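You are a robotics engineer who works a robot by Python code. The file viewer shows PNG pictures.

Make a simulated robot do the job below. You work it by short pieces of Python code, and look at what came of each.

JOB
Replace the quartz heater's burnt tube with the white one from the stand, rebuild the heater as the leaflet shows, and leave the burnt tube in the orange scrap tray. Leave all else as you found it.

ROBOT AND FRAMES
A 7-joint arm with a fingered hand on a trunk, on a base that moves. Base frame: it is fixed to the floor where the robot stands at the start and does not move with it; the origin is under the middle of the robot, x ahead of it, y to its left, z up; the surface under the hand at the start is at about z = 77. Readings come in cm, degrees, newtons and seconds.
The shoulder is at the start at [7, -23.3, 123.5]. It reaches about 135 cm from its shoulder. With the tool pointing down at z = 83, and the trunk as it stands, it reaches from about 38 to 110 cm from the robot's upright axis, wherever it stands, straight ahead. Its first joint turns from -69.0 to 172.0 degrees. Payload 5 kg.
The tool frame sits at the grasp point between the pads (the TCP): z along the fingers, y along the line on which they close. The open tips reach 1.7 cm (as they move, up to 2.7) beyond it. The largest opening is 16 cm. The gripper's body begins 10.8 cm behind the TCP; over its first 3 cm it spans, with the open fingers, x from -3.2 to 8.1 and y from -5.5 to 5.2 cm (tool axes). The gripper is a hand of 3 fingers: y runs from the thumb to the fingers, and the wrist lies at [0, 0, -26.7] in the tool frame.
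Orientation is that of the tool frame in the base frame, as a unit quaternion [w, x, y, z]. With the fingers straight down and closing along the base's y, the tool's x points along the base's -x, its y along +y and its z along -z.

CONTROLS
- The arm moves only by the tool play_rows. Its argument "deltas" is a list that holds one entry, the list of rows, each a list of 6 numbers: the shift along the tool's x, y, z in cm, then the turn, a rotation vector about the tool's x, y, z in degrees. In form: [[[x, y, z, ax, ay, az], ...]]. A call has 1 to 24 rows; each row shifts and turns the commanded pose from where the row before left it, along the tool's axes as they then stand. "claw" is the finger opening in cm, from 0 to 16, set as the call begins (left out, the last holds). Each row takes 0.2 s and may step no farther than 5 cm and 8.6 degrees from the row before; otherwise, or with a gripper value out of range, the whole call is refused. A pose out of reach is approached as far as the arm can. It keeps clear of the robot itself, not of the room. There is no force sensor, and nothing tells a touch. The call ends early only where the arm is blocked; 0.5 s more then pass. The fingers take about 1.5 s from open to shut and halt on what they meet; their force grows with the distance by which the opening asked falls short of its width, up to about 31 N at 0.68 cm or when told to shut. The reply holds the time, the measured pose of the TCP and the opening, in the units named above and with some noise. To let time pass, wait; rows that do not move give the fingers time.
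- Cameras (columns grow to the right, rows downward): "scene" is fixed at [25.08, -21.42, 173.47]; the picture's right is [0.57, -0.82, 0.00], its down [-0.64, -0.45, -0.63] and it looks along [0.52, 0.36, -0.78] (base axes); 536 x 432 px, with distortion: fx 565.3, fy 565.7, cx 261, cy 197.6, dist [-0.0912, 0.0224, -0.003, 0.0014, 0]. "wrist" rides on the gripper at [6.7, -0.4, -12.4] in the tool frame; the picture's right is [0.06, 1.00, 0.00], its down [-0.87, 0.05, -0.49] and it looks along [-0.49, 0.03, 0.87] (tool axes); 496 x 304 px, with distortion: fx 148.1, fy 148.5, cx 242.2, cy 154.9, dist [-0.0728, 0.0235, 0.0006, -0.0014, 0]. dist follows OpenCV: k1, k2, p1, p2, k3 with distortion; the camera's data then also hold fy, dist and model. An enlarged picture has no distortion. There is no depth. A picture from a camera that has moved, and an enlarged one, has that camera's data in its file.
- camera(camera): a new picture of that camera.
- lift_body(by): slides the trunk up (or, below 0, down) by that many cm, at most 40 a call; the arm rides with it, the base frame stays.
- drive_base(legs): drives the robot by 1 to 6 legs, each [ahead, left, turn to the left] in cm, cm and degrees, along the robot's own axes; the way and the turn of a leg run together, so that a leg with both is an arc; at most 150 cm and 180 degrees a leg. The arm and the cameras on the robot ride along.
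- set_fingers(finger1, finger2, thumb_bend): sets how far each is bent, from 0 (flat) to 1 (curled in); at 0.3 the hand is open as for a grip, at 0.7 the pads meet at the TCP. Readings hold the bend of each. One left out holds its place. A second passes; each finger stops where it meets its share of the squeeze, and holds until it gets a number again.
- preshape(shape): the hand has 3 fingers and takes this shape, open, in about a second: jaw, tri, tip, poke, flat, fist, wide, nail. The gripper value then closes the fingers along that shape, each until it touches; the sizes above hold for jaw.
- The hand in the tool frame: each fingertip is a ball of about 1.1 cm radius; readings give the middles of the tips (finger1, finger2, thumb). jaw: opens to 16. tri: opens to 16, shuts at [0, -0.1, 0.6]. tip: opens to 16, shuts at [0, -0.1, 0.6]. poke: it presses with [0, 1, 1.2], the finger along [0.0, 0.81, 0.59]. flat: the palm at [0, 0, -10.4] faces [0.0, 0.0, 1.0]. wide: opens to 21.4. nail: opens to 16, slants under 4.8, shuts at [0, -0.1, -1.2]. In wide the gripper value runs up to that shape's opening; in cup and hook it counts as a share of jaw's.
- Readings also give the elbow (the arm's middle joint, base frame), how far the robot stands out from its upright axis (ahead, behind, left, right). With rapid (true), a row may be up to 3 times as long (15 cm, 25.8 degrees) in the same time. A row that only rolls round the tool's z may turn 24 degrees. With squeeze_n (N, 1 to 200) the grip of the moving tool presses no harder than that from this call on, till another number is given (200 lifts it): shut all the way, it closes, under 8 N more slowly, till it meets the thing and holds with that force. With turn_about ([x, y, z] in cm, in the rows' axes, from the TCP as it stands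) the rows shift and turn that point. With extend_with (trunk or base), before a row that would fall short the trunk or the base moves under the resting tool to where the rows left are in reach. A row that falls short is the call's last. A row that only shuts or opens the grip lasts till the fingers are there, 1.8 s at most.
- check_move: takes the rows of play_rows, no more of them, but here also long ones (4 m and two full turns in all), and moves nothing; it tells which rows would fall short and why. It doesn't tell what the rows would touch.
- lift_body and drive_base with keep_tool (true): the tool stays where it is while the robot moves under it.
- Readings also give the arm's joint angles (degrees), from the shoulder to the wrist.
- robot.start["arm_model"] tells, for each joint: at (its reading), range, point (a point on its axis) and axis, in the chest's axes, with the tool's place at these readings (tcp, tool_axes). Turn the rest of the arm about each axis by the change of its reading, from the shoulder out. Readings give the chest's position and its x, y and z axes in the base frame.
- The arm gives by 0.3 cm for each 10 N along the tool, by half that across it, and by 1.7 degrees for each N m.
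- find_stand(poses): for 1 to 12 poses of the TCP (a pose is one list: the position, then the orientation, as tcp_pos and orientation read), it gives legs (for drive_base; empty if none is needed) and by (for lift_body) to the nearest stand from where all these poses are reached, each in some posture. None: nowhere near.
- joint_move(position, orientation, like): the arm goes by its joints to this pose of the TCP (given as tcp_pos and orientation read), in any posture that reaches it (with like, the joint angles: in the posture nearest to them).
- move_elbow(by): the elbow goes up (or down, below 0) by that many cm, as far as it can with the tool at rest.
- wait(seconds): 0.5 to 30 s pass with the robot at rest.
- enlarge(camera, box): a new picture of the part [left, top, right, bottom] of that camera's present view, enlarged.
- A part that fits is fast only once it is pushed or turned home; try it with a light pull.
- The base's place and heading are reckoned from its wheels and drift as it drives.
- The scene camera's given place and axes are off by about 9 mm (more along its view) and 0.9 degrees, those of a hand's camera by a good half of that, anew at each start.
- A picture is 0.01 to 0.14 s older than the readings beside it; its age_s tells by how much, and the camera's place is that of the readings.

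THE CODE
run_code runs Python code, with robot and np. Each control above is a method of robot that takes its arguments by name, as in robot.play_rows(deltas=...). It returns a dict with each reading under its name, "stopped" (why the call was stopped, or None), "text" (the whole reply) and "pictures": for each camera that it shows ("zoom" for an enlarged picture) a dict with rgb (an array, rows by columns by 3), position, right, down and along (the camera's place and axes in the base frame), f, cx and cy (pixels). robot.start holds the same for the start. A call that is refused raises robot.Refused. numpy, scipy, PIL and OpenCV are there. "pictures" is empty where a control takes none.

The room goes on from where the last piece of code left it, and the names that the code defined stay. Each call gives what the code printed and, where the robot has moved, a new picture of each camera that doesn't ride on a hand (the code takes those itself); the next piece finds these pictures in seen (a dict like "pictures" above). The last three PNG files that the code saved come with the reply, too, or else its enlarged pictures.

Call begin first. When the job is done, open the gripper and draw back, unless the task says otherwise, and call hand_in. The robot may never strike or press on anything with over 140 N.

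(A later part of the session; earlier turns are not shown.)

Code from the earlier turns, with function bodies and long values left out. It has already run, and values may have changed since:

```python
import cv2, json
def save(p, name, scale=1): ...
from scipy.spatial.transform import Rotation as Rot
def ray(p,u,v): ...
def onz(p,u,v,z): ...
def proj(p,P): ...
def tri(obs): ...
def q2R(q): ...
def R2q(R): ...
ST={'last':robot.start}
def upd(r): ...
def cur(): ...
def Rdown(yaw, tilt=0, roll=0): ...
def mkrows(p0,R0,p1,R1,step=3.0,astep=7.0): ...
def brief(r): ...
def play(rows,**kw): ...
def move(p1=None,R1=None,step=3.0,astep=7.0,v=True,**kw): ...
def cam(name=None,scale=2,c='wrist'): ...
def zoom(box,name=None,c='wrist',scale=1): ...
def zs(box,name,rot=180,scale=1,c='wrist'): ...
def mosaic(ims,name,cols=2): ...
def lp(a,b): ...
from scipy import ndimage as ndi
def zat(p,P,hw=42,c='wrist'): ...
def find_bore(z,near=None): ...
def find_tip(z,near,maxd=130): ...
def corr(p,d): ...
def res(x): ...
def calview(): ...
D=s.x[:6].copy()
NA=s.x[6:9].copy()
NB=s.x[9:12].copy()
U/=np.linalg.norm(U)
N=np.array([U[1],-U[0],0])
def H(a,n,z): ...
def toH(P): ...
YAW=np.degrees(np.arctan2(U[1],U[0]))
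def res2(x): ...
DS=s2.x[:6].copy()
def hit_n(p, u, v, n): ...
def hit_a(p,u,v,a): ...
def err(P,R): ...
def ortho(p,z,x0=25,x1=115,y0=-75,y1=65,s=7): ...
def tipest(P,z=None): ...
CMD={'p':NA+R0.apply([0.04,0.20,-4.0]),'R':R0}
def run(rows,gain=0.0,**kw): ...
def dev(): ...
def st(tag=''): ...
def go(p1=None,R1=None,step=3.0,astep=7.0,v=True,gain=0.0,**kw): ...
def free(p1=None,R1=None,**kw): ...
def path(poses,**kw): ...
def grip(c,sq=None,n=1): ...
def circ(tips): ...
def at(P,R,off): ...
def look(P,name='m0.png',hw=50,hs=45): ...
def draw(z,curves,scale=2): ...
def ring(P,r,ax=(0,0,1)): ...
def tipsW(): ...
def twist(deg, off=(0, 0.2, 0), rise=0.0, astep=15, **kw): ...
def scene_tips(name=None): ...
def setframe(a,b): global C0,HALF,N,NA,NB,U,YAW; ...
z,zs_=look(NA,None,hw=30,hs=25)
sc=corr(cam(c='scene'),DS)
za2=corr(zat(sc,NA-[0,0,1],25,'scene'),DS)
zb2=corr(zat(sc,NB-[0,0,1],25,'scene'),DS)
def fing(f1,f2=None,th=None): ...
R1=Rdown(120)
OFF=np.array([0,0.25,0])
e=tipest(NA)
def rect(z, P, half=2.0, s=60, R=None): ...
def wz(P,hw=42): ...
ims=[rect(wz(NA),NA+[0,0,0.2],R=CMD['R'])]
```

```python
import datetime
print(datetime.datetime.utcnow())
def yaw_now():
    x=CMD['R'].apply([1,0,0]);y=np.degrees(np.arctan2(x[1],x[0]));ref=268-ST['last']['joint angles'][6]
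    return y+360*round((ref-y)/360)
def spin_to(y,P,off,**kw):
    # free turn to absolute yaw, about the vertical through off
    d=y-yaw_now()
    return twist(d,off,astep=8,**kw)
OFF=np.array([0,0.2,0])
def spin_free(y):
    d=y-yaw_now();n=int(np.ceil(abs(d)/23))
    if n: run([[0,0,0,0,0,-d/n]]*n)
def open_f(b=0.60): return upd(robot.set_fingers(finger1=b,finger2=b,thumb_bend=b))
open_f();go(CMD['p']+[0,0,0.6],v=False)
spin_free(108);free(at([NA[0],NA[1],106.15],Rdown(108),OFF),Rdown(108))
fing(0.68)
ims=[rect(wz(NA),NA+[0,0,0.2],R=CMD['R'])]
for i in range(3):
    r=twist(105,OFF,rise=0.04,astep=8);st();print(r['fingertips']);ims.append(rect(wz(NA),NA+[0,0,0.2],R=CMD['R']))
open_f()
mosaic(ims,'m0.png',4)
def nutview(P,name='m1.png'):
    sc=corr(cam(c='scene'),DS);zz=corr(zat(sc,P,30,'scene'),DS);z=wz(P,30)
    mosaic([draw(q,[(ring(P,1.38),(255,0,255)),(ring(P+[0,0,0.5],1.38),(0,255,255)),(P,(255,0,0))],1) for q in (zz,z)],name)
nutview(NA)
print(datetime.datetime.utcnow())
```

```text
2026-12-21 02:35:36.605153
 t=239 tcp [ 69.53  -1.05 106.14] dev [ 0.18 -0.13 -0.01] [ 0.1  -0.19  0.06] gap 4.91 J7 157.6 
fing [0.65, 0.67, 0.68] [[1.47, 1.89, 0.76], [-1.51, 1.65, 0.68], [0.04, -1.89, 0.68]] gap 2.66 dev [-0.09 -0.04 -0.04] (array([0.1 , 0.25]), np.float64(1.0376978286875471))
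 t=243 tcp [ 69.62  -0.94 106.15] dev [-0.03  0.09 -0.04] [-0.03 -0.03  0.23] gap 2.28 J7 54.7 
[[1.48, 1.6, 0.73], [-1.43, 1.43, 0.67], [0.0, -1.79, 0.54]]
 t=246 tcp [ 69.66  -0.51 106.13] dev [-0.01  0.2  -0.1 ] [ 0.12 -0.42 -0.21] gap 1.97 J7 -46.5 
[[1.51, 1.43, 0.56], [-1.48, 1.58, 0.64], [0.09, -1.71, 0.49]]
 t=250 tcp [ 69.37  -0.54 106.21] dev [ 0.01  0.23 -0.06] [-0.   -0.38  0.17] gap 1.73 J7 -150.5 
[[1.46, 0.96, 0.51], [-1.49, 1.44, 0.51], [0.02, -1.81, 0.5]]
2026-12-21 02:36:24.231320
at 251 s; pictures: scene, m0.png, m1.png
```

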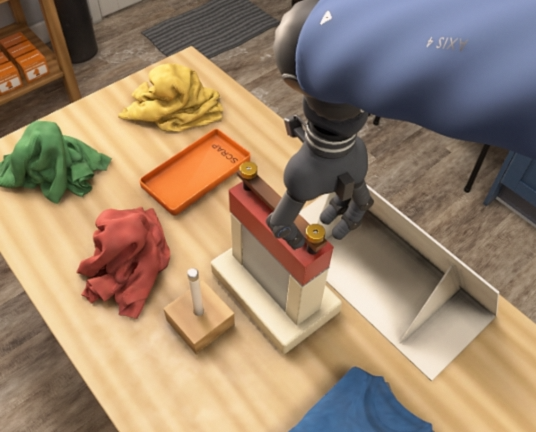

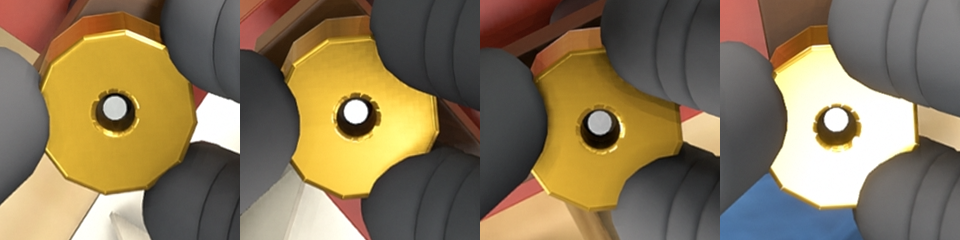

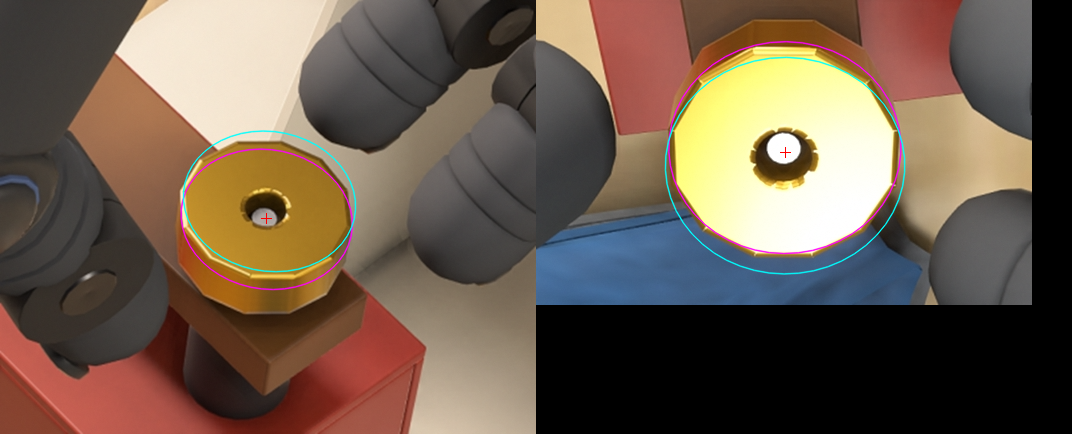

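```python
def nut_h(P,name=None):
    sc=corr(cam(c='scene'),DS);zz=corr(zat(sc,P,40,'scene'),DS)
    hsv=cv2.cvtColor(zz['rgb'],cv2.COLOR_RGB2HSV).astype(int)
    m=(hsv[...,0]>=12)&(hsv[...,0]<=34)&(hsv[...,1]>165)&(hsv[...,2]>60)
    m=ndi.binary_fill_holes(ndi.binary_closing(m,iterations=2))
    best=(0,None)
    for h in np.arange(-0.1,2.0,0.02):
        for lat in np.arange(-0.2,0.21,0.04):
            Q=P+[0,0,h]+lat*np.array(zz['right'])
            pts=proj(zz,np.r_[ring(Q,1.35),ring(Q-[0,0,1.0],1.35)])
            M=np.zeros(m.shape,'uint8');cv2.fillConvexPoly(M,cv2.convexHull(np.round(pts*16).astype('int32')),1,8,4)
            sco=(m&(M>0)).sum()/M.sum()
            if sco>best[0]: best=(sco,h,lat,Q)
    return best[1],best[2],best[0],draw(zz,[(ring(best[3],1.35),(255,0,255)),(P,(255,0,0))],1)
def stroke(P,top,y0=108,deg=315,pitch=0.15,b=0.675,rel=True):
    zt=max(top-0.45+0.58,105.95)
    open_f();go(CMD['p']+[0,0,0.5],v=False)
    spin_free(y0);free(at([P[0],P[1],zt],Rdown(y0),OFF),Rdown(y0),v=False)
    fing(b)
    ims=[rect(wz(P),[P[0],P[1],top],R=CMD['R'])]
    for i in range(3):
        r=twist(deg/3,OFF,rise=pitch*deg/3/360,astep=8);st();print(r['fingertips']);ims.append(rect(wz(P),[P[0],P[1],top+pitch*deg*(i+1)/3/360],R=CMD['R']))
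    if rel: open_f()
    return ims
h,lat,sco,im=nut_h(NA);print(h,lat,sco)
IM=[];IS=[im]
for k in range(2):
    IM+=stroke(NA,NA[2]+h)
    h,lat,sco,im=nut_h(NA);print('h',h,lat,sco);IS.append(im)
mosaic(IM,'m0.png',4);mosaic([i[100:330,150:390] for i in IS],'m1.png',4)
```

```text
0.22000000000000006 -0.03999999999999998 0.9386889083991806
fing [0.62, 0.67, 0.66] [[1.46, 2.54, 0.8], [-1.5, 1.71, 0.58], [0.01, -2.23, 0.63]] gap 3.4 dev [ 0.19 -0.35  0.07] (array([0.51, 0.22]), np.float64(1.4034848111180054))
 t=261 tcp [ 69.81  -0.92 106.06] dev [0.17 0.09 0.04] [-0.23  0.05 -0.02] gap 2.86 J7 54.5 
[[1.48, 2.11, 0.67], [-1.5, 1.71, 0.58], [-0.02, -1.94, 0.42]]
 t=264 tcp [ 69.84  -0.69 106.08] dev [ 0.17 -0.    0.02] [-0.31 -0.11  0.26] gap 2.36 J7 -46.9 
[[1.49, 1.7, 0.59], [-1.59, 1.96, 0.72], [-0.02, -1.89, 0.57]]
 t=268 tcp [ 69.23  -0.77 105.97] dev [-0.13 -0.02 -0.14] [-0.01 -0.02 -0.08] gap 2.74 J7 -150.7 
[[1.59, 1.93, 0.72], [-1.53, 1.74, 0.59], [-0.06, -2.02, 0.47]]
h 0.44000000000000017 -0.03999999999999998 0.9348888078745898
fing [0.65, 0.67, 0.66] [[1.49, 1.94, 0.7], [-1.47, 1.62, 0.61], [-0.07, -2.08, 0.5]] gap 2.84 dev [-0.02  0.09  0.02] (array([0.19, 0.13]), np.float64(1.1275302523042754))
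 t=280 tcp [ 69.65  -1.06 106.16] dev [ 0.02 -0.04 -0.03] [ 0.09  0.12 -0.15] gap 2.6 J7 54.4 
[[1.5, 1.8, 0.71], [-1.46, 1.83, 0.73], [0.0, -2.02, 0.47]]
 t=284 tcp [ 69.84  -0.57 106.16] dev [ 0.19  0.13 -0.07] [ 0.19 -0.17  0.24] gap 2.31 J7 -47.1 
[[1.55, 1.71, 0.65], [-1.49, 1.66, 0.66], [0.02, -1.97, 0.55]]
 t=288 tcp [ 69.35  -0.71 105.95] dev [ 0.01  0.05 -0.33] [-0.24  0.15 -0.01] gap 2.71 J7 -150.6 
[[1.48, 1.83, 0.68], [-1.49, 1.66, 0.66], [0.05, -2.02, 0.6]]
h 0.5600000000000002 -0.03999999999999998 0.9363649571407816
at 289 s; pictures: scene, m0.png, m1.png
```

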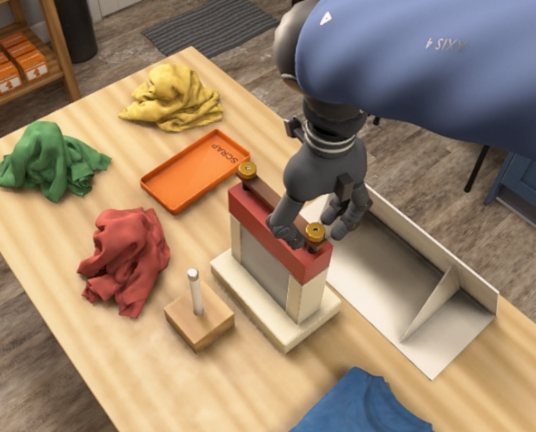

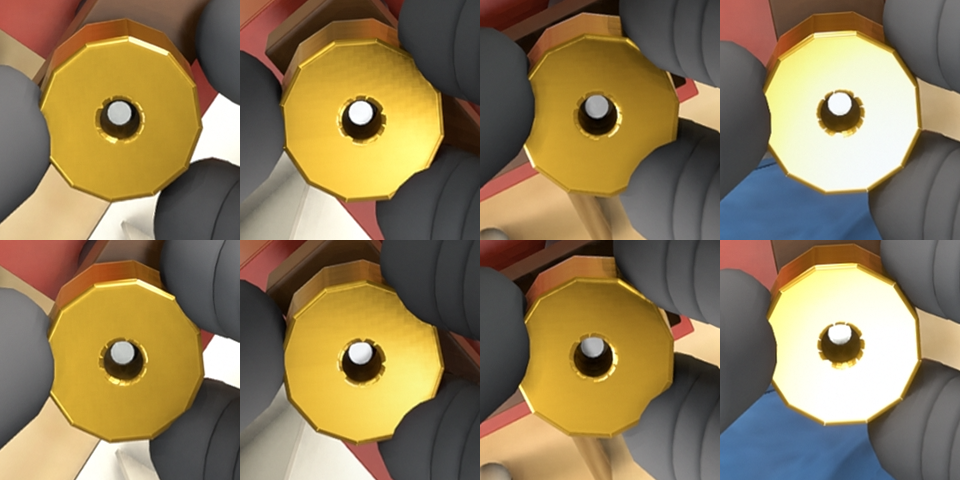

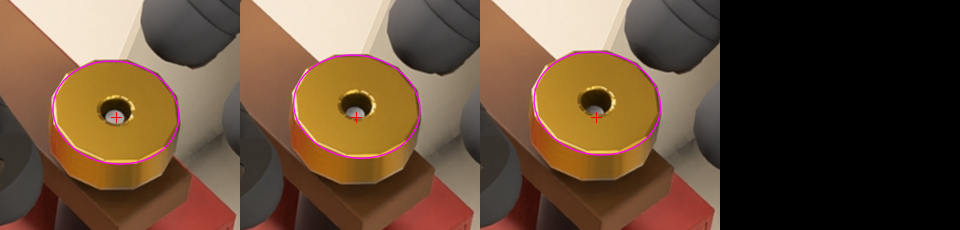

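```python
def reframe(dA=True):
    # track the heater by the other rod's tip and the hood's corner in the scene camera
    pass
print(scene_tips('m1.png'),NA,NB)
IM=[];IS=[]
h=0.5
for k in range(2):
    IM+=stroke(NA+[0,0.05,0],NA[2]+h+0.1)
    h,lat,sco,im=nut_h(NA);print('h',h,lat,sco);IS.append(im)
mosaic(IM+[i[100:330,150:390] for i in IS],'m0.png',4)
```

```text
[None, array([ 73.78,  14.28, 105.61])] [ 69.51  -0.84 105.61] [ 73.86  14.11 105.61]
fing [0.67, 0.67, 0.67] [[1.53, 1.74, 0.63], [-1.48, 1.75, 0.62], [0.01, -1.94, 0.52]] gap 2.56 dev [ 0.17  0.09 -0.11] (array([0.02, 0.21]), np.float64(1.0498468109155583))
 t=299 tcp [ 69.63  -0.98 106.11] dev [-0.02 -0.04 -0.25] [-0.19 -0.14 -0.03] gap 2.42 J7 54.7 
[[1.45, 1.71, 0.64], [-1.5, 1.77, 0.65], [0.11, -1.99, 0.44]]
 t=303 tcp [ 69.89  -0.39 106.12] dev [ 0.22  0.23 -0.28] [-0.04 -0.01  0.25] gap 2.27 J7 -46.8 
[[1.45, 1.71, 0.64], [-1.5, 1.77, 0.65], [0.07, -1.74, 0.46]]
 t=307 tcp [ 69.37  -0.57 106.01] dev [ 0.01  0.11 -0.43] [-0.08 -0.09 -0.09] gap 2.4 J7 -150.3 
[[1.45, 1.71, 0.64], [-1.5, 1.77, 0.65], [0.0, -1.93, 0.37]]
h 0.6200000000000002 2.7755575615628914e-17 0.9352591087240528
fing [0.66, 0.67, 0.66] [[1.43, 1.92, 0.57], [-1.55, 1.67, 0.6], [-0.04, -2.06, 0.49]] gap 2.68 dev [ 0.11  0.14 -0.32] (array([0.08, 0.16]), np.float64(1.1212383163437756))
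 t=318 tcp [ 69.76  -0.96 106.21] dev [ 0.12 -0.03 -0.24] [-0.15  0.2  -0.  ] gap 2.78 J7 54.7 
[[1.5, 1.96, 0.68], [-1.55, 1.67, 0.6], [0.0, -1.93, 0.58]]
 t=322 tcp [ 69.84  -0.58 106.06] dev [ 0.18  0.03 -0.43] [-0.12  0.06  0.17] gap 2.16 J7 -47.2 
[[1.47, 1.54, 0.62], [-1.48, 2.07, 0.72], [0.03, -1.82, 0.57]]
 t=326 tcp [ 69.4   -0.6  106.09] dev [ 0.05  0.07 -0.45] [-0.01 -0.02  0.09] gap 2.34 J7 -150.9 
[[1.5, 1.66, 0.6], [-1.4, 1.79, 0.66], [0.03, -1.82, 0.57]]
h 0.6200000000000002 2.7755575615628914e-17 0.9363478008419219
at 327 s; pictures: scene, m1.png, m0.png
```

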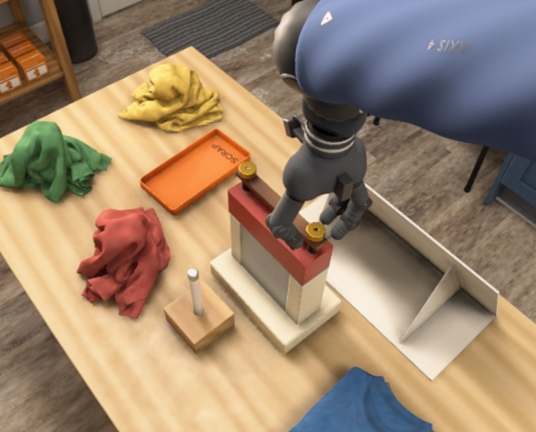

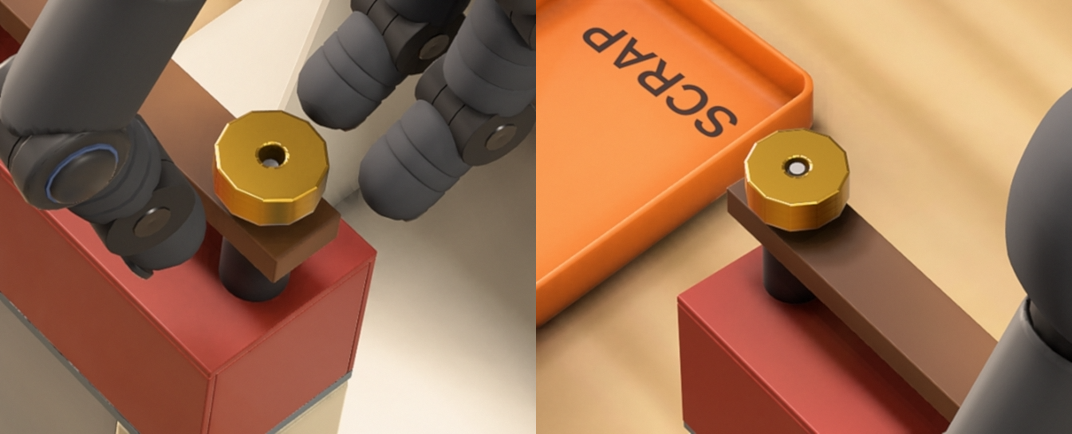

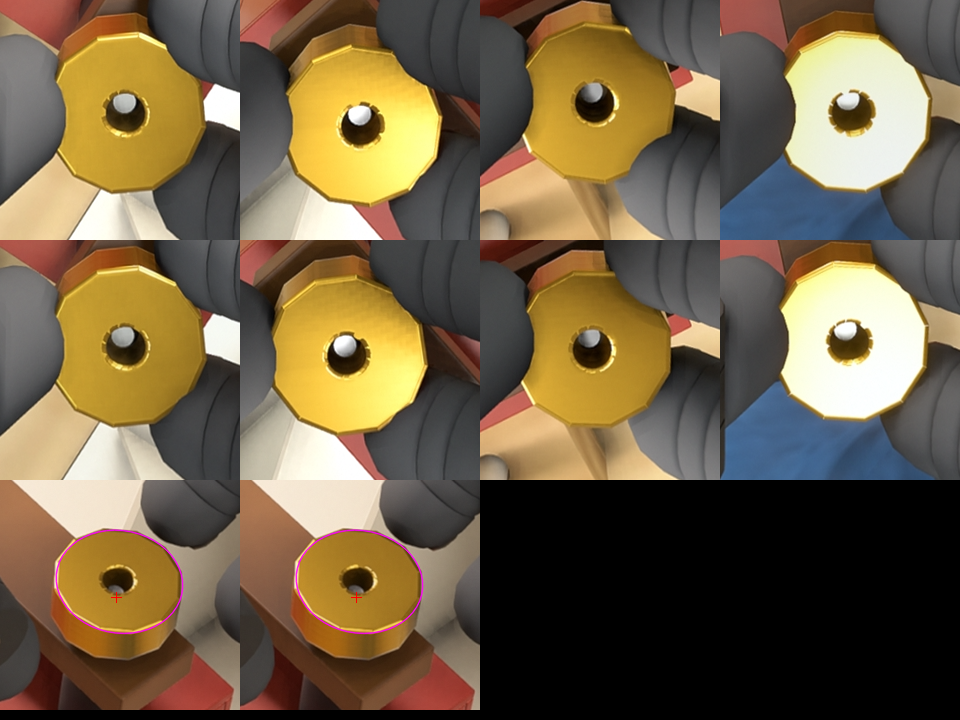

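```python
st('open')
go(CMD['p']+[0,0,1.0]);go(CMD['p']+[0,0,1.0])
spin_free(YAW+180);st()
print(ST['last']['text'])
```

```text
open t=327 tcp [ 69.45  -0.64 106.04] dev [ 0.1   0.03 -0.5 ] [ 0.05 -0.12  0.03] gap 4.91 J7 -150.7 
 t=327 tcp [ 69.4   -0.65 107.01] dev [ 0.05  0.02 -0.53] [ 0.17 -0.31 -0.07] gap 4.92 J7 -150.9 
 t=328 tcp [ 69.54  -0.57 107.97] dev [ 0.19  0.1  -0.57] [ 0.11 -0.22 -0.07] gap 4.92 J7 -151.3 
 t=330 tcp [ 69.51  -0.54 108.01] dev [ 0.16  0.13 -0.53] [ 0.19 -0.29 -0.2 ] gap 4.92 J7 12.7 
time: 330.3
tcp_pos: [69.51, -0.54, 108.01]
orientation: [0.003, -0.599, 0.801, 0.0]
finger_gap: 4.92
shape: fingers
bend: [0.6, 0.6, 0.6]
fingertips: [[1.52, 3.04, 0.7], [-1.49, 3.05, 0.63], [0.03, -3.29, 0.57]]
joint angles: [125.0, 20.4, -111.6, 108.2, -71.5, 27.9, 12.7]
elbow: [52.35, -39.57, 153.12]
joints allow a turn about the tool's z of: [160.0, -190.0]
trunk travel left (down, up): [-62.5, 31.5]
robot x, y, heading: [0.1, -0.07, 0.2]
stands out: [77.7, 28.0, 28.0, 48.5]
chest position: [0.54, -0.34, 123.48]
chest axes: [[1.0, 0.0, -0.0045], [0.0, 1.0, 0.0025], [0.0045, -0.0025, 1.0]]
at 330 s; pictures: scene
```

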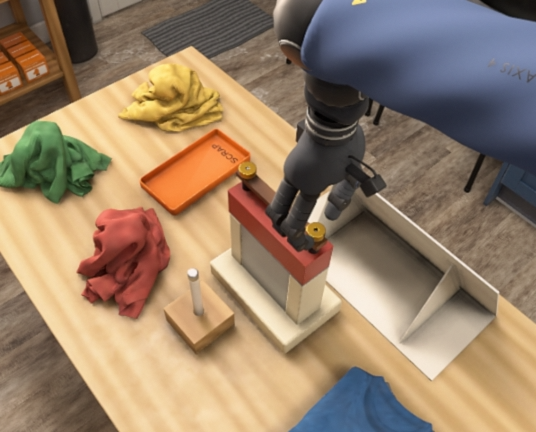

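```python
def rows_for(poses):
    rows=[];p,R=CMD['p'].copy(),CMD['R']
    for p1,R1 in poses:
        w=np.r_[np.round(R.inv().apply(np.array(p1,float)-p),2),np.round(np.degrees((R.inv()*R1).as_rotvec()),1)]
        rows.append([float(v) for v in w]);p=p+R.apply(w[:3]);R=R*Rot.from_rotvec(np.radians(w[3:]))
    return rows
def path(poses,**kw): return run(rows_for(poses),**kw)
def go(p1=None,R1=None,step=3.0,astep=7.0,v=True,gain=0.0,**kw):
    p0,R0=CMD['p'],CMD['R']
    p1=p0 if p1 is None else np.array(p1,float)
    R1=R0 if R1 is None else R1
    rv=(R0.inv()*R1).as_rotvec()
    n=int(max(1,np.ceil(np.linalg.norm(p1-p0)/step-1e-6),np.ceil(np.degrees(np.linalg.norm(rv))/astep)))
    r=path([(p0+(p1-p0)*i/n,R0*Rot.from_rotvec(rv*i/n)) for i in range(1,n+1)],gain=gain,**kw)
    if v: st()
    return r
def spin_free(y):
    d=y-yaw_now();n=int(np.ceil(abs(d)/23))
    if n: run([[0,0,0,0,0,round(-d/n,1)]]*n)
CMD['p']=CMD['p']+[0.12,0.09,-0.53]
CMD['R']=Rot.from_rotvec(np.radians([0.08,-0.15,0]))*CMD['R']
NA=NA+[0.0,0.1,0];setframe(NA,[73.78,14.28,105.61])
R1=Rdown(YAW+180)
free(at([NA[0],NA[1],107.5],R1,OFF),R1)
go(at([NA[0],NA[1],106.3],R1,OFF),R1,step=0.6)
fing(0.675)
ims=[]
for k in range(3):
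    go(CMD['p']+[0,0,0.2]);print(ST['last']['fingertips']);ims.append(wz(NA+[0,0,0.6])['rgb'])
    if dev()[0][2]<-0.25: break
mosaic(ims,'m0.png')
```

```text
frame [71.64  6.77  0.  ] 74.12386825022877 7.805804618409193
 t=331 tcp [ 69.62  -0.85 107.41] dev [-0.07 -0.05 -0.07] [ 0.02  0.28 -0.02] gap 4.92 J7 11.6 
 t=332 tcp [ 69.68  -0.84 106.27] dev [-0.02 -0.05 -0.03] [-0.01  0.12 -0.02] gap 4.92 J7 11.8 
fing [0.66, 0.64, 0.67] [[1.5, 1.82, 0.75], [-1.45, 2.05, 0.72], [0.05, -1.96, 0.56]] gap 2.57 dev [ 0.02 -0.23  0.16] (array([-0.11,  0.27]), np.float64(1.1329537393006595))
 t=334 tcp [ 69.75  -0.83 106.48] dev [ 0.05 -0.04 -0.02] [-0.01  0.12 -0.02] gap 2.47 J7 11.9 
[[1.48, 1.68, 0.62], [-1.45, 2.05, 0.72], [0.05, -1.91, 0.49]]
 t=334 tcp [ 69.74  -0.98 106.77] dev [ 0.04 -0.19  0.07] [-0.01  0.12 -0.02] gap 2.47 J7 11.8 
[[1.48, 1.68, 0.62], [-1.45, 2.05, 0.72], [0.05, -1.91, 0.49]]
 t=335 tcp [ 69.73  -0.8  106.85] dev [ 0.03 -0.01 -0.05] [-0.01  0.12 -0.02] gap 2.46 J7 11.7 
[[1.48, 1.68, 0.62], [-1.45, 2.05, 0.72], [0.05, -1.91, 0.49]]
at 335 s; pictures: scene, m0.png
```

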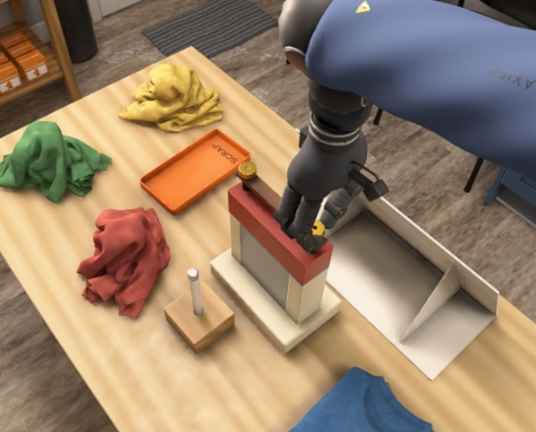

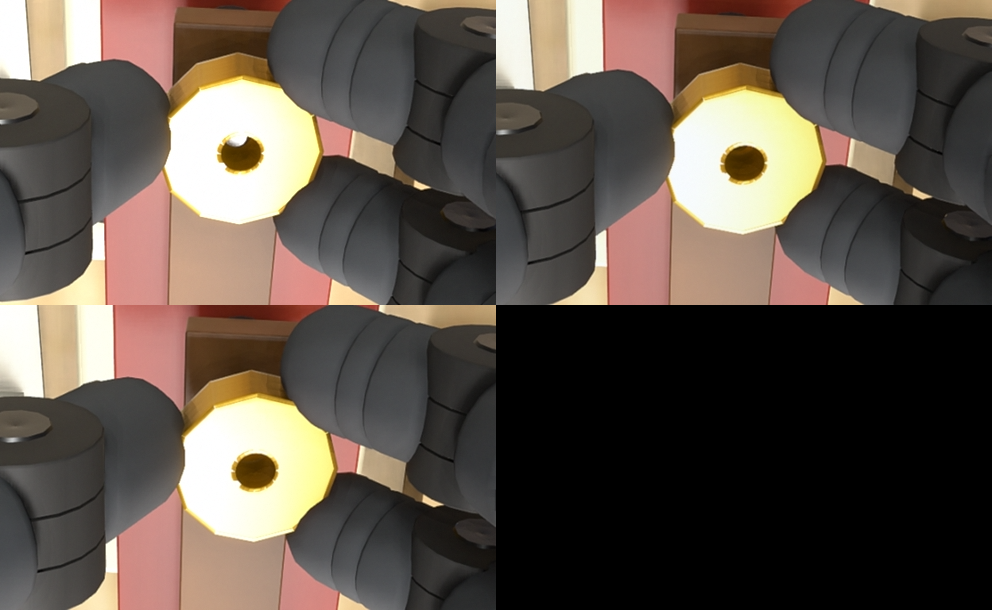

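```python
go(CMD['p']+[0,0,1.5],step=0.5)
free(CMD['p']+[0,0,3])
look(NA+[0,0,1.5],'m0.png',hw=60,hs=50)
RW=Rdown(YAW+180)
free(H(-16,-17,111),RW)
free(H(-16,-17,90),RW)
print(ST['last']['text'])
sc=corr(cam(c='scene'),DS);p=corr(cam('w0.png'),D)
Pc=np.array([72.7,-25,77.3]);Pb=H(-10.8,-6.9,78)
ZZ=[corr(zat(sc,Pb,30,'scene'),DS),corr(zat(p,Pb,42),D)]
mosaic([q['rgb'] for q in ZZ],'m1.png')
```

```text
t=336 tcp [ 69.71  -0.83 108.3 ] dev [ 0.01 -0.04 -0.1 ] [-0.01  0.12 -0.02] gap 2.49 J7 12.2 
 t=337 tcp [ 69.73  -0.83 111.44] dev [ 0.02 -0.03  0.03] [ 0.01  0.24 -0.01] gap 2.52 J7 11.0 
 t=339 tcp [ 50.92  -3.93 110.8 ] dev [ 0.    0.03 -0.17] [-0.16 -0.11 -0.07] gap 2.49 J7 32.4 
 t=341 tcp [50.94 -4.09 90.16] dev [ 0.02 -0.1   0.13] [-0.19 -0.01 -0.15] gap 2.48 J7 34.4 
time: 340.6
tcp_pos: [50.94, -4.09, 90.16]
orientation: [-0.001, -0.602, 0.799, -0.002]
finger_gap: 2.48
shape: fingers
bend: [0.67, 0.65, 0.66]
fingertips: [[1.47, 1.74, 0.58], [-1.51, 2.1, 0.77], [-0.05, -2.0, 0.44]]
joint angles: [116.0, 22.4, -115.9, 134.8, -63.0, 6.5, 34.4]
elbow: [55.97, -41.64, 145.53]
joints allow a turn about the tool's z of: [140.0, -200.0]
trunk travel left (down, up): [-62.5, 31.5]
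robot x, y, heading: [0.1, -0.07, 0.2]
stands out: [64.9, 28.0, 28.0, 51.3]
chest position: [0.47, -0.26, 123.6]
chest axes: [[1.0, -0.0001, -0.0046], [0.0001, 1.0, 0.0027], [0.0046, -0.0027, 1.0]]
at 341 s; pictures: scene, m0.png, w0.png, m1.png
```

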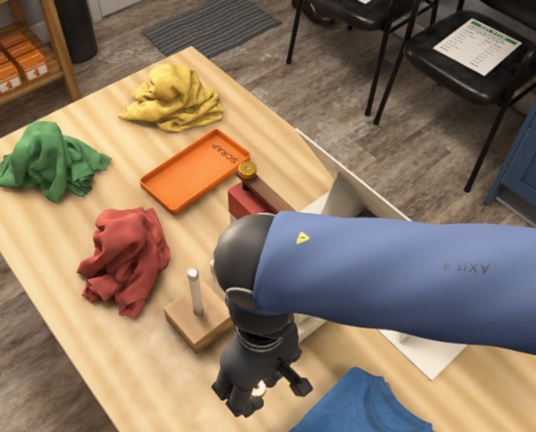

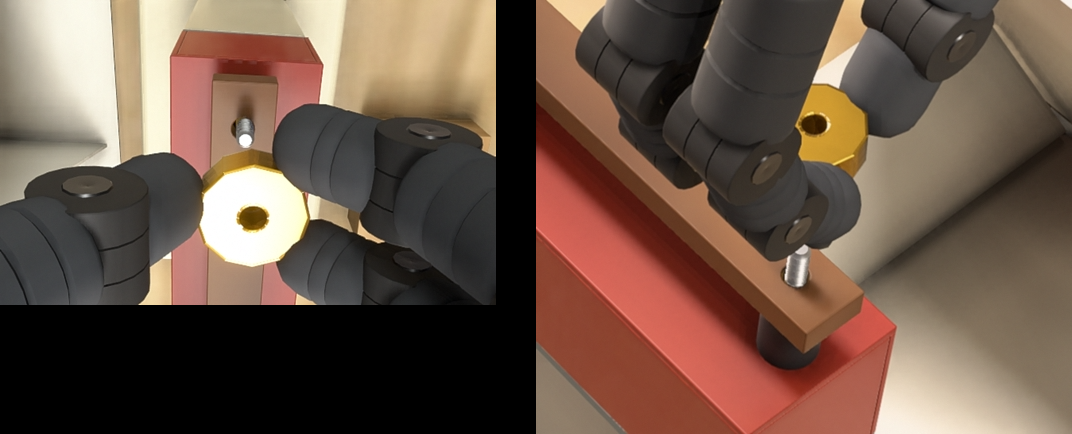

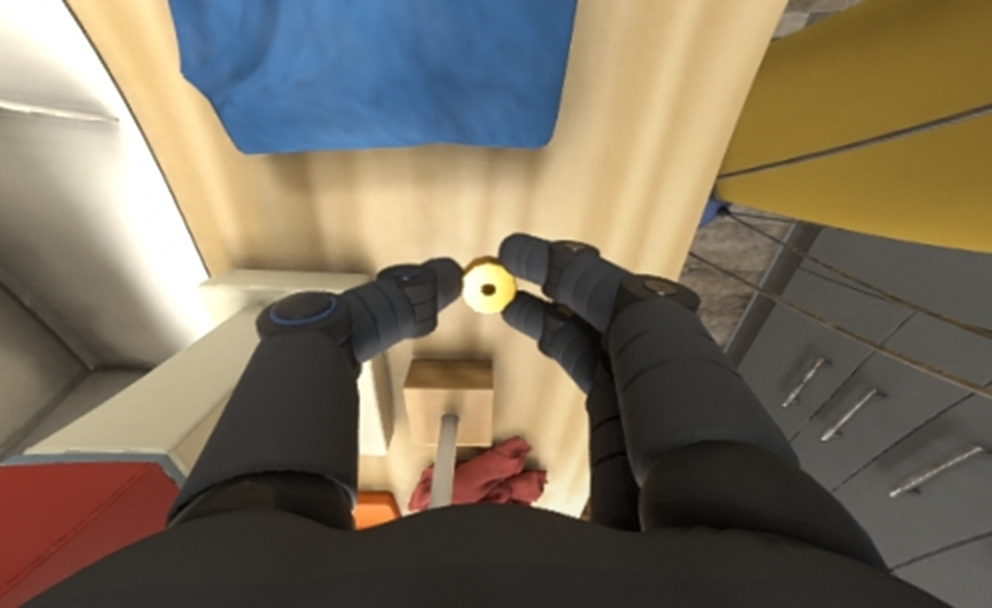

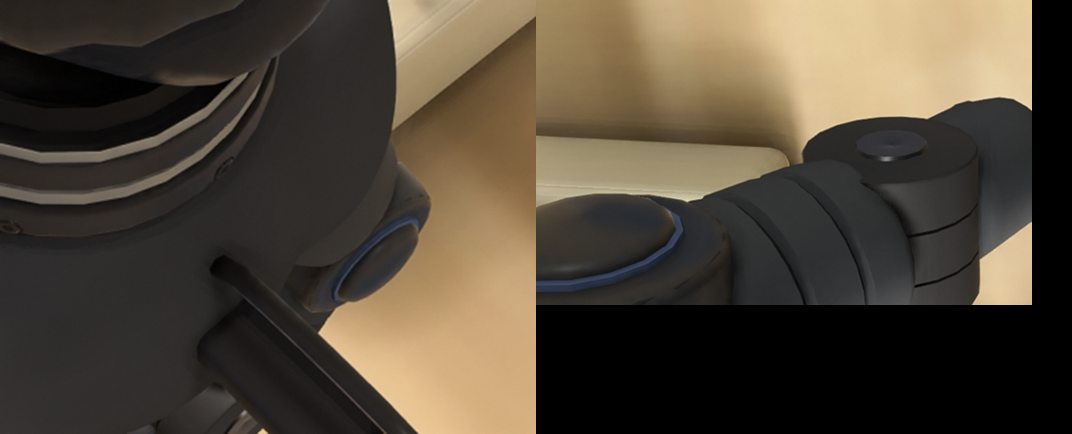

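```python
free(H(-16,-17,81.0),RW,step=2)
def touch(zmin,dz=0.2,thr=0.17,base=None,v=True):
    b=dev()[0][2] if base is None else base
    while CMD['p'][2]-dz>=zmin-1e-6:
        go(CMD['p']-[0,0,dz],v=False);d=dev()[0]
        if v: print('  cmd %.2f'%CMD['p'][2],'meas',ST['last']['tcp_pos'][2],d,ST['last']['fingertips'])
        if d[2]-b>thr: return True
    return False
print(touch(78.2,0.25,0.22,base=0))
look(CMD['p']-[0,0,0.5],'m0.png')
```

```text
t=342 tcp [51.11 -3.95 80.91] dev [ 0.17  0.02 -0.07] [-0.03 -0.03 -0.12] gap 2.48 J7 32.6 
  cmd 80.73 meas 80.78 [-0.03 -0.02  0.05] [[1.47, 1.74, 0.58], [-1.51, 2.1, 0.77], [-0.05, -2.0, 0.44]]
  cmd 80.48 meas 80.49 [-0.09 -0.06  0.01] [[1.47, 1.74, 0.58], [-1.51, 2.1, 0.77], [-0.05, -2.0, 0.44]]
  cmd 80.23 meas 80.18 [ 0.05 -0.14 -0.05] [[1.47, 1.74, 0.58], [-1.51, 2.1, 0.77], [-0.05, -2.0, 0.44]]
  cmd 79.98 meas 80.08 [-0.08 -0.12  0.1 ] [[1.47, 1.74, 0.58], [-1.51, 2.1, 0.77], [-0.05, -2.0, 0.44]]
  cmd 79.73 meas 79.68 [ 0.06 -0.05 -0.05] [[1.47, 1.74, 0.58], [-1.51, 2.1, 0.77], [-0.05, -2.0, 0.44]]
  cmd 79.48 meas 79.57 [ 0.01 -0.16  0.09] [[1.47, 1.74, 0.58], [-1.51, 2.1, 0.77], [-0.05, -2.0, 0.44]]
  cmd 79.23 meas 79.25 [ 0.06 -0.12  0.02] [[1.47, 1.74, 0.58], [-1.51, 2.1, 0.77], [-0.05, -2.0, 0.44]]
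  cmd 78.98 meas 79.07 [-0.   -0.08  0.09] [[1.47, 1.74, 0.58], [-1.51, 2.1, 0.77], [-0.05, -2.0, 0.44]]
  cmd 78.73 meas 78.97 [0.02 0.01 0.24] [[1.47, 1.74, 0.58], [-1.45, 2.03, 0.63], [-0.05, -2.0, 0.44]]
True
at 347 s; pictures: scene, m0.png
```

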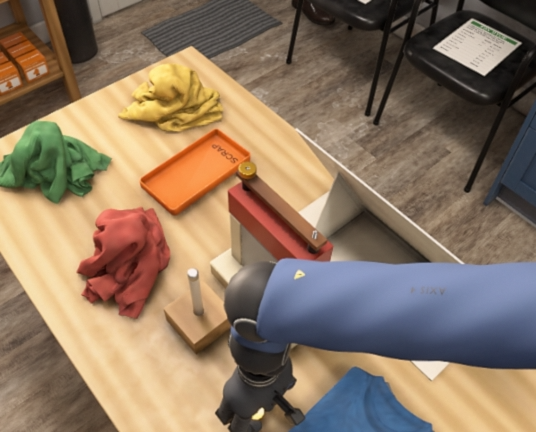

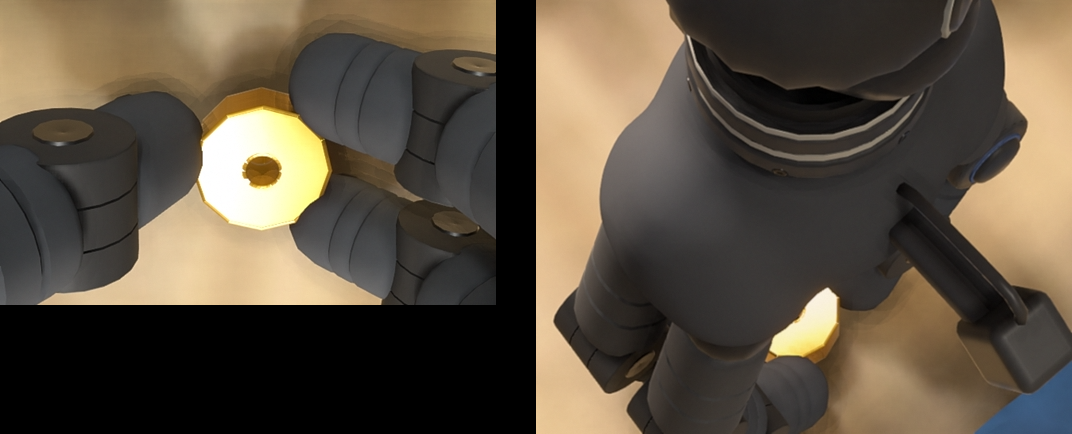

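```python
TZ=77.3
go(CMD['p']+[0,0,0.4])
Pn=CMD['p']+CMD['R'].apply([0,0.25,0.1])
z1=wz(Pn)
fing(0.64);z2=wz(Pn);open_f()
free(CMD['p']+[0,0,4]);z3=wz(Pn)
free(H(-16,-17,111),RW)
free(H(-22,-8,113),RW)
sc=corr(cam(c='scene'),DS);z4=corr(zat(sc,Pn,30,'scene'),DS)
mosaic([draw(q,[(ring(Pn,1.38),(255,0,255))],1) for q in (z1,z2,z3,z4)],'m0.png')
```

```text
t=348 tcp [50.96 -3.96 79.1 ] dev [ 0.02  0.01 -0.03] [-0.03 -0.03 -0.12] gap 2.6 J7 31.9 
fing [0.64, 0.64, 0.64] [[1.52, 2.14, 0.6], [-1.5, 2.21, 0.73], [-0.01, -2.47, 0.55]] gap 3.44 dev [ 0.04 -0.02 -0.  ] (array([-0.04,  0.1 ]), np.float64(1.4683861484701772))
 t=350 tcp [50.91 -3.99 83.23] dev [-0.03 -0.02  0.08] [ 0.03 -0.1  -0.1 ] gap 4.91 J7 33.2 
 t=353 tcp [ 50.75  -3.99 111.05] dev [-0.14 -0.02  0.04] [ 0.01 -0.17 -0.03] gap 4.91 J7 32.4 
 t=354 tcp [ 57.88 -12.26 113.03] dev [-0.04 -0.05  0.03] [ 0.02 -0.01 -0.03] gap 4.91 J7 16.2
at 354 s; pictures: scene, m0.png
```

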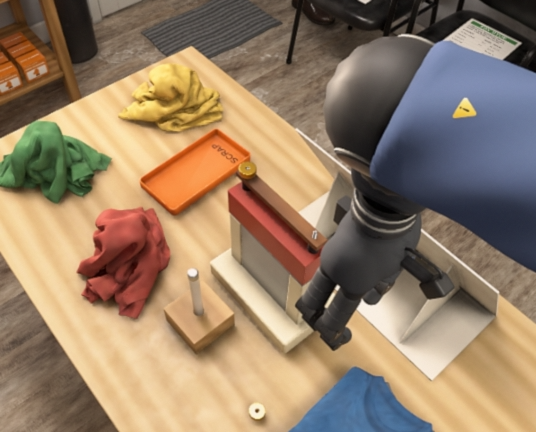

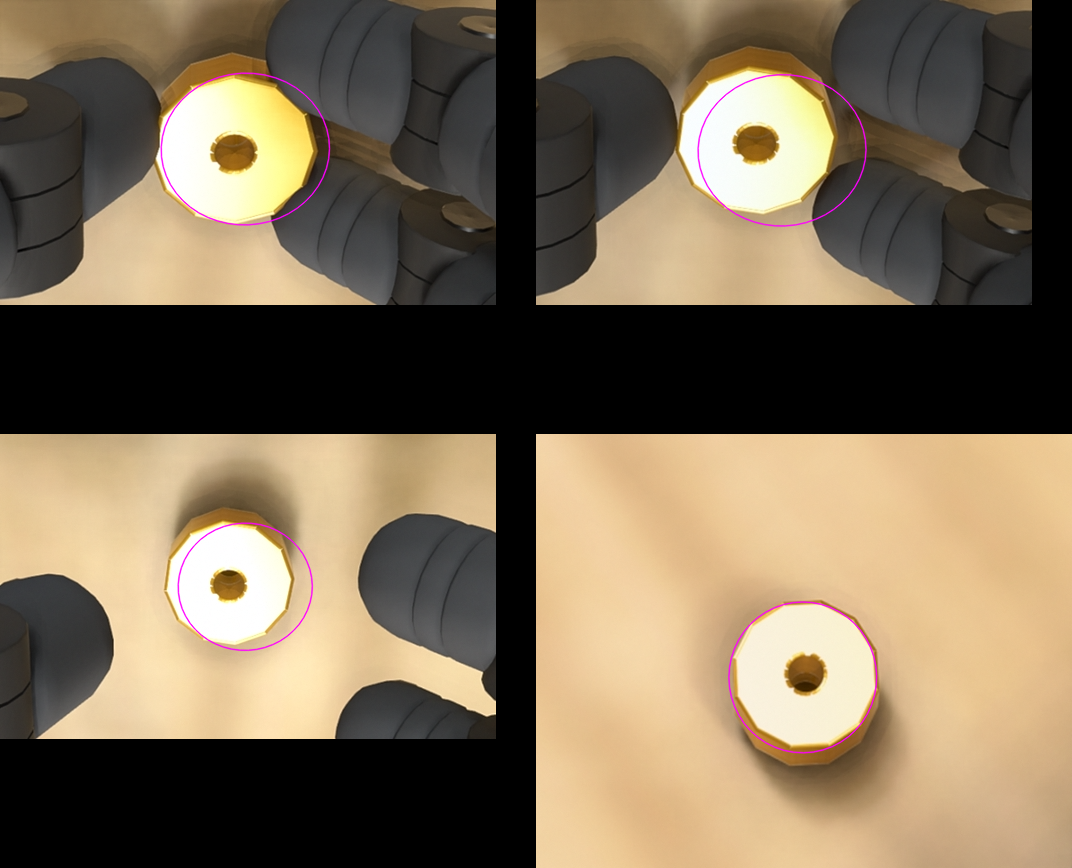

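```python
PARK={'nutA':Pn+RW.apply([0,-0.35,0])}
free([NB[0],NB[1],111],RW)
e=tipest(NB);print('B',e)
spin_free(108);free(at([NB[0],NB[1],108.5],Rdown(108),OFF),Rdown(108))
e2=tipest(NB);print('B',e2)
NB=(e+e2)/2
def stroke(P,top,y0=108,deg=315,pitch=0.15,b=0.675,rel=True,zmin=106.05):
    zt=max(top-0.45+0.58,zmin)
    open_f()
    if abs(yaw_now()-y0)>5:
        go([CMD['p'][0],CMD['p'][1],zt+0.6],v=False);spin_free(y0)
    free(at([P[0],P[1],zt+0.3],Rdown(y0),OFF),Rdown(y0),v=False,step=1.5)
    go(at([P[0],P[1],zt],Rdown(y0),OFF),v=False)
    fing(b)
    ims=[rect(wz(P),[P[0],P[1],top],R=CMD['R'])]
    for i in range(3):
        r=twist(deg/3,OFF,rise=pitch*deg/3/360,astep=8);st();print(r['fingertips']);ims.append(rect(wz(P),[P[0],P[1],top+pitch*deg*(i+1)/3/360],R=CMD['R']))
    if rel: open_f()
    return ims
h,lat,sco,im=nut_h(NB);print('h',h,lat,sco)
IM=stroke(NB,105.66,b=0.68)
h,lat,sco,im=nut_h(NB);print('h',h,lat,sco)
mosaic(IM+[im[100:330,150:390]],'m0.png',4)
```

```text
t=357 tcp [ 73.73  14.26 110.83] dev [-0.05 -0.01 -0.14] [-0.25  0.03 -0.08] gap 4.91 J7 13.2 
B [ 73.82  14.28 105.61]
 t=359 tcp [ 73.49  14.26 108.42] dev [-0.09  0.03 -0.07] [-0.18  0.08 -0.13] gap 4.91 J7 156.6 
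B [ 73.84  14.23 105.61]
h 0.04000000000000001 0.040000000000000036 0.4512402614847318
fing [0.65, 0.66, 0.68] [[1.42, 2.03, 0.77], [-1.46, 1.75, 0.62], [-0.03, -1.92, 0.59]] gap 2.71 dev [-0.07  0.06  0.15] (array([0.14, 0.26]), np.float64(1.0857767152211268))
 t=366 tcp [ 74.03  14.03 106.16] dev [ 0.09 -0.06  0.07] [ 0.19  0.19 -0.05] gap 2.34 J7 59.6 
[[1.41, 1.89, 0.75], [-1.5, 1.48, 0.67], [0.05, -1.52, 0.41]]
 t=369 tcp [ 73.98  14.57 106.09] dev [ 0.01  0.16 -0.04] [ 0.43 -0.15  0.38] gap 2.33 J7 -40.7 
[[1.52, 1.89, 0.71], [-1.5, 1.48, 0.67], [0.02, -1.66, 0.45]]
 t=372 tcp [ 73.48  14.49 106.14] dev [-0.17  0.14 -0.03] [-0.11  0.21  0.3 ] gap 2.34 J7 -143.2 
[[1.52, 1.89, 0.71], [-1.5, 1.48, 0.67], [-0.01, -1.71, 0.51]]
h 0.14000000000000004 -0.07999999999999999 0.9814152966404575
at 373 s; pictures: scene, m0.png
```

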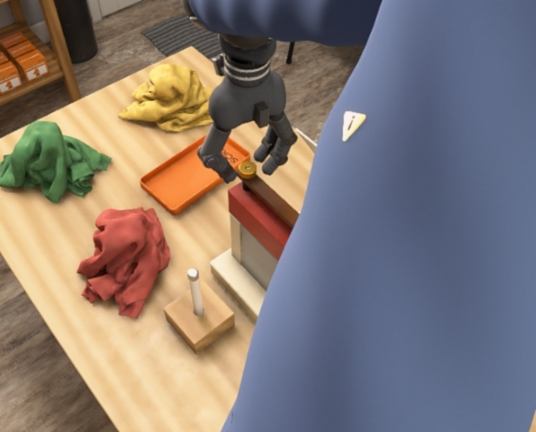

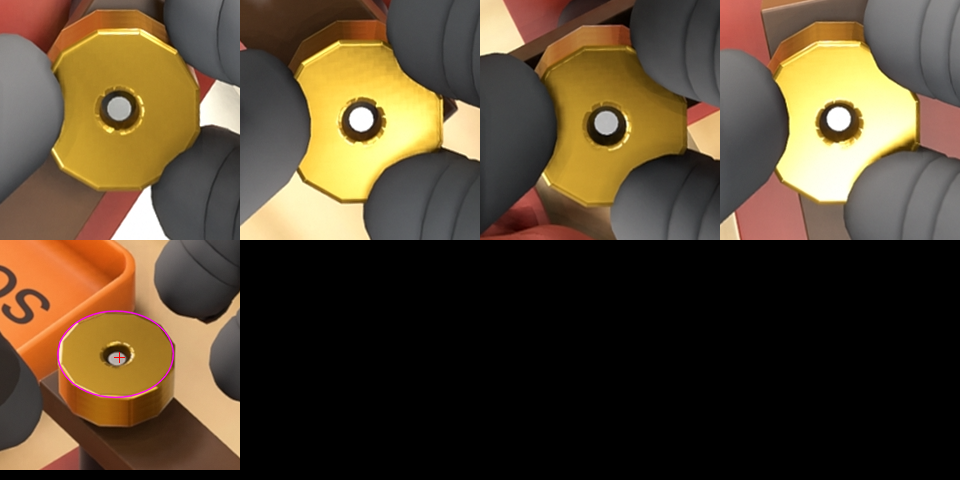

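```python
IM=[];IS=[]
for k in range(4):
    IM+=stroke(NB,NB[2]+h+0.02,b=0.675)
    h,lat,sco,im=nut_h(NB);print('h',h,lat,sco);IS.append(im)
mosaic(IM+[i[100:330,150:390] for i in IS],'m0.png',4)
```

```text
fing [0.65, 0.66, 0.67] [[1.56, 1.95, 0.69], [-1.53, 1.82, 0.68], [-0.02, -2.09, 0.62]] gap 2.84 dev [-0.21 -0.14 -0.11] (array([0.09, 0.2 ]), np.float64(1.1899613571267253))
 t=384 tcp [ 73.76  13.88 106.11] dev [-0.18 -0.21  0.02] [ 0.08 -0.2  -0.44] gap 1.67 J7 57.4 
[[1.43, 1.7, 0.67], [-1.48, 1.82, 0.62], [-0.02, -1.09, 0.14]]
 t=387 tcp [ 73.88  14.36 106.45] dev [-0.09 -0.05  0.32] [ 0.14  0.34 -0.16] gap 1.67 J7 -40.2 
[[1.5, 2.21, 0.81], [-1.48, 1.82, 0.62], [0.04, -0.34, -0.03]]
 t=390 tcp [ 73.61  14.39 106.32] dev [-0.04  0.03  0.15] [ 0.08 -0.07  0.27] gap 1.73 J7 -143.1 
[[1.52, 1.97, 0.68], [-1.46, 1.7, 0.61], [0.06, -0.91, 0.13]]
h 1.9800000000000004 -0.2 0.456704515905348
fing [0.65, 0.66, 0.67] [[1.59, 1.98, 0.73], [-1.46, 1.93, 0.66], [0.03, -1.84, 0.44]] gap 2.65 dev [ 0.1  -0.06 -0.11] (array([0.09, 0.36]), np.float64(1.1044333978493954))
 t=402 tcp [ 73.98  14.13 107.77] dev [ 0.04  0.05 -0.01] [ 0.08  0.15 -0.12] gap 2.59 J7 56.6 
[[1.47, 1.92, 0.63], [-1.54, 1.74, 0.59], [0.01, -1.76, 0.54]]
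 t=405 tcp [ 73.93  14.37 107.77] dev [-0.04 -0.03 -0.05] [0.04 0.11 0.16] gap 2.59 J7 -40.6 
[[1.47, 1.92, 0.63], [-1.54, 1.74, 0.59], [0.01, -1.76, 0.54]]
 t=408 tcp [ 73.53  14.28 107.92] dev [-0.12 -0.07  0.06] [0.14 0.22 0.18] gap 2.58 J7 -143.0 
[[1.47, 1.92, 0.63], [-1.54, 1.74, 0.59], [0.01, -1.76, 0.54]]
h 1.9800000000000004 -0.2 0.45722458178035885
fing [0.67, 0.67, 0.67] [[1.52, 1.65, 0.58], [-1.48, 1.71, 0.57], [-0.01, -1.9, 0.51]] gap 2.21 dev [ 0.1  -0.03  0.01] (array([-0.01,  0.2 ]), np.float64(1.0044931587272923))
 t=420 tcp [ 73.91  14.1  107.87] dev [-0.03  0.02  0.09] [-0.02  0.13  0.11] gap 2.27 J7 56.8 
[[1.52, 1.65, 0.58], [-1.48, 1.59, 0.69], [-0.01, -1.9, 0.51]]
 t=424 tcp [ 73.89  14.41 107.87] dev [-0.07  0.    0.05] [-0.03 -0.09 -0.12] gap 2.27 J7 -40.9 
[[1.52, 1.65, 0.58], [-1.48, 1.59, 0.69], [-0.01, -1.9, 0.51]]
 t=427 tcp [ 73.67  14.31 107.89] dev [ 0.02 -0.04  0.03] [-0.05  0.12  0.06] gap 2.27 J7 -143.6 
[[1.52, 1.65, 0.58], [-1.48, 1.59, 0.69], [-0.01, -1.9, 0.51]]
h 1.9800000000000004 -0.2 0.45661783825951285
fing [0.65, 0.67, 0.67] [[1.44, 1.88, 0.71], [-1.49, 1.69, 0.6], [-0.06, -1.81, 0.58]] gap 2.53 dev [ 0.08 -0.05 -0.02] (array([0.07, 0.29]), np.float64(1.0003043657734998))
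 t=438 tcp [ 73.94  14.05 107.84] dev [-0.   -0.04  0.06] [0.09 0.16 0.21] gap 2.18 J7 56.2 
[[1.55, 1.45, 0.74], [-1.49, 1.69, 0.6], [-0.06, -1.81, 0.58]]
 t=442 tcp [ 74.05  14.36 107.76] dev [ 0.08 -0.05 -0.06] [ 0.4  -0.25 -0.13] gap 2.18 J7 -40.3 
[[1.55, 1.45, 0.74], [-1.49, 1.69, 0.6], [-0.06, -1.81, 0.58]]
 t=445 tcp [ 73.55  14.36 107.8 ] dev [-0.1   0.01 -0.06] [0.01 0.02 0.15] gap 2.18 J7 -142.8 
[[1.55, 1.45, 0.74], [-1.49, 1.69, 0.6], [-0.06, -1.81, 0.58]]
h 1.9800000000000004 -0.2 0.4584380688220508
at 446 s; pictures: scene, m0.png
```

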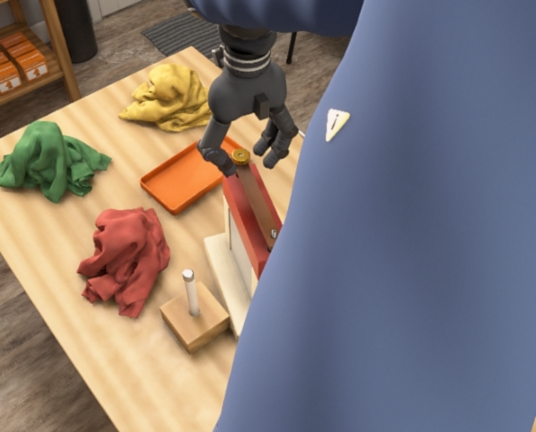

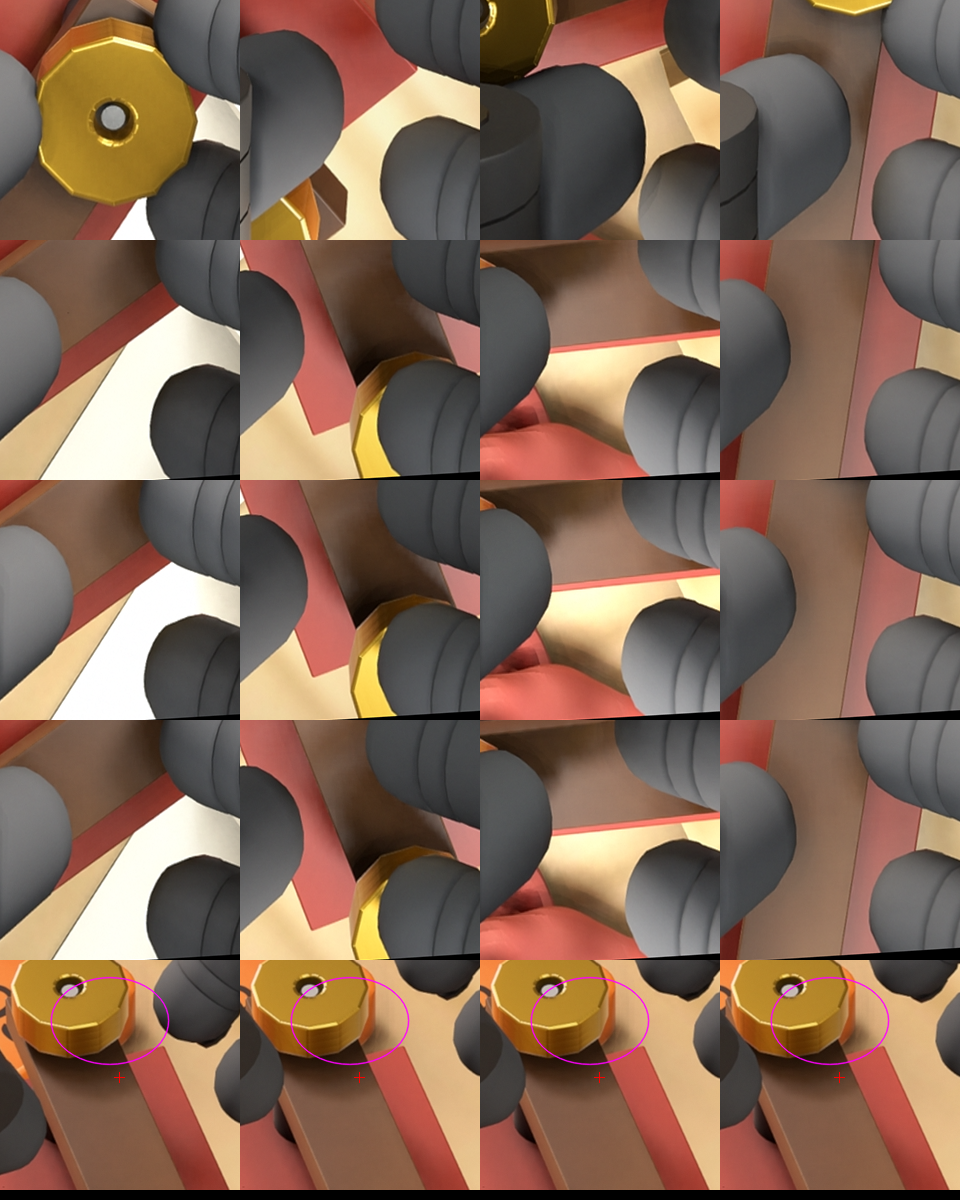

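```python
free(CMD['p']+[0,0,5])
spin_free(YAW+180)
free([70,8,115],RW)
W8=corr(cam('w0.png'),D)
free([62,-20,115],RW)
sc=corr(cam(c='scene'),DS)
z=corr(zoom([150,140,370,370],c='scene'),DS);save(z,'z0.png',1.5)
```

```text
t=447 tcp [ 73.89  14.29 112.88] dev [ 0.21 -0.05  0.02] [0.23 0.03 0.05] gap 4.9 J7 -144.0 
 t=450 tcp [ 69.98   7.99 114.96] dev [-0.01 -0.01 -0.03] [ 0.37 -0.18  0.28] gap 4.97 J7 13.6 
 t=453 tcp [ 62.05 -19.94 115.  ] dev [0.05 0.05 0.  ] [-0.15 -0.1  -0.16] gap 4.97 J7 3.3
at 453 s; pictures: scene, w0.png, z0.png
```

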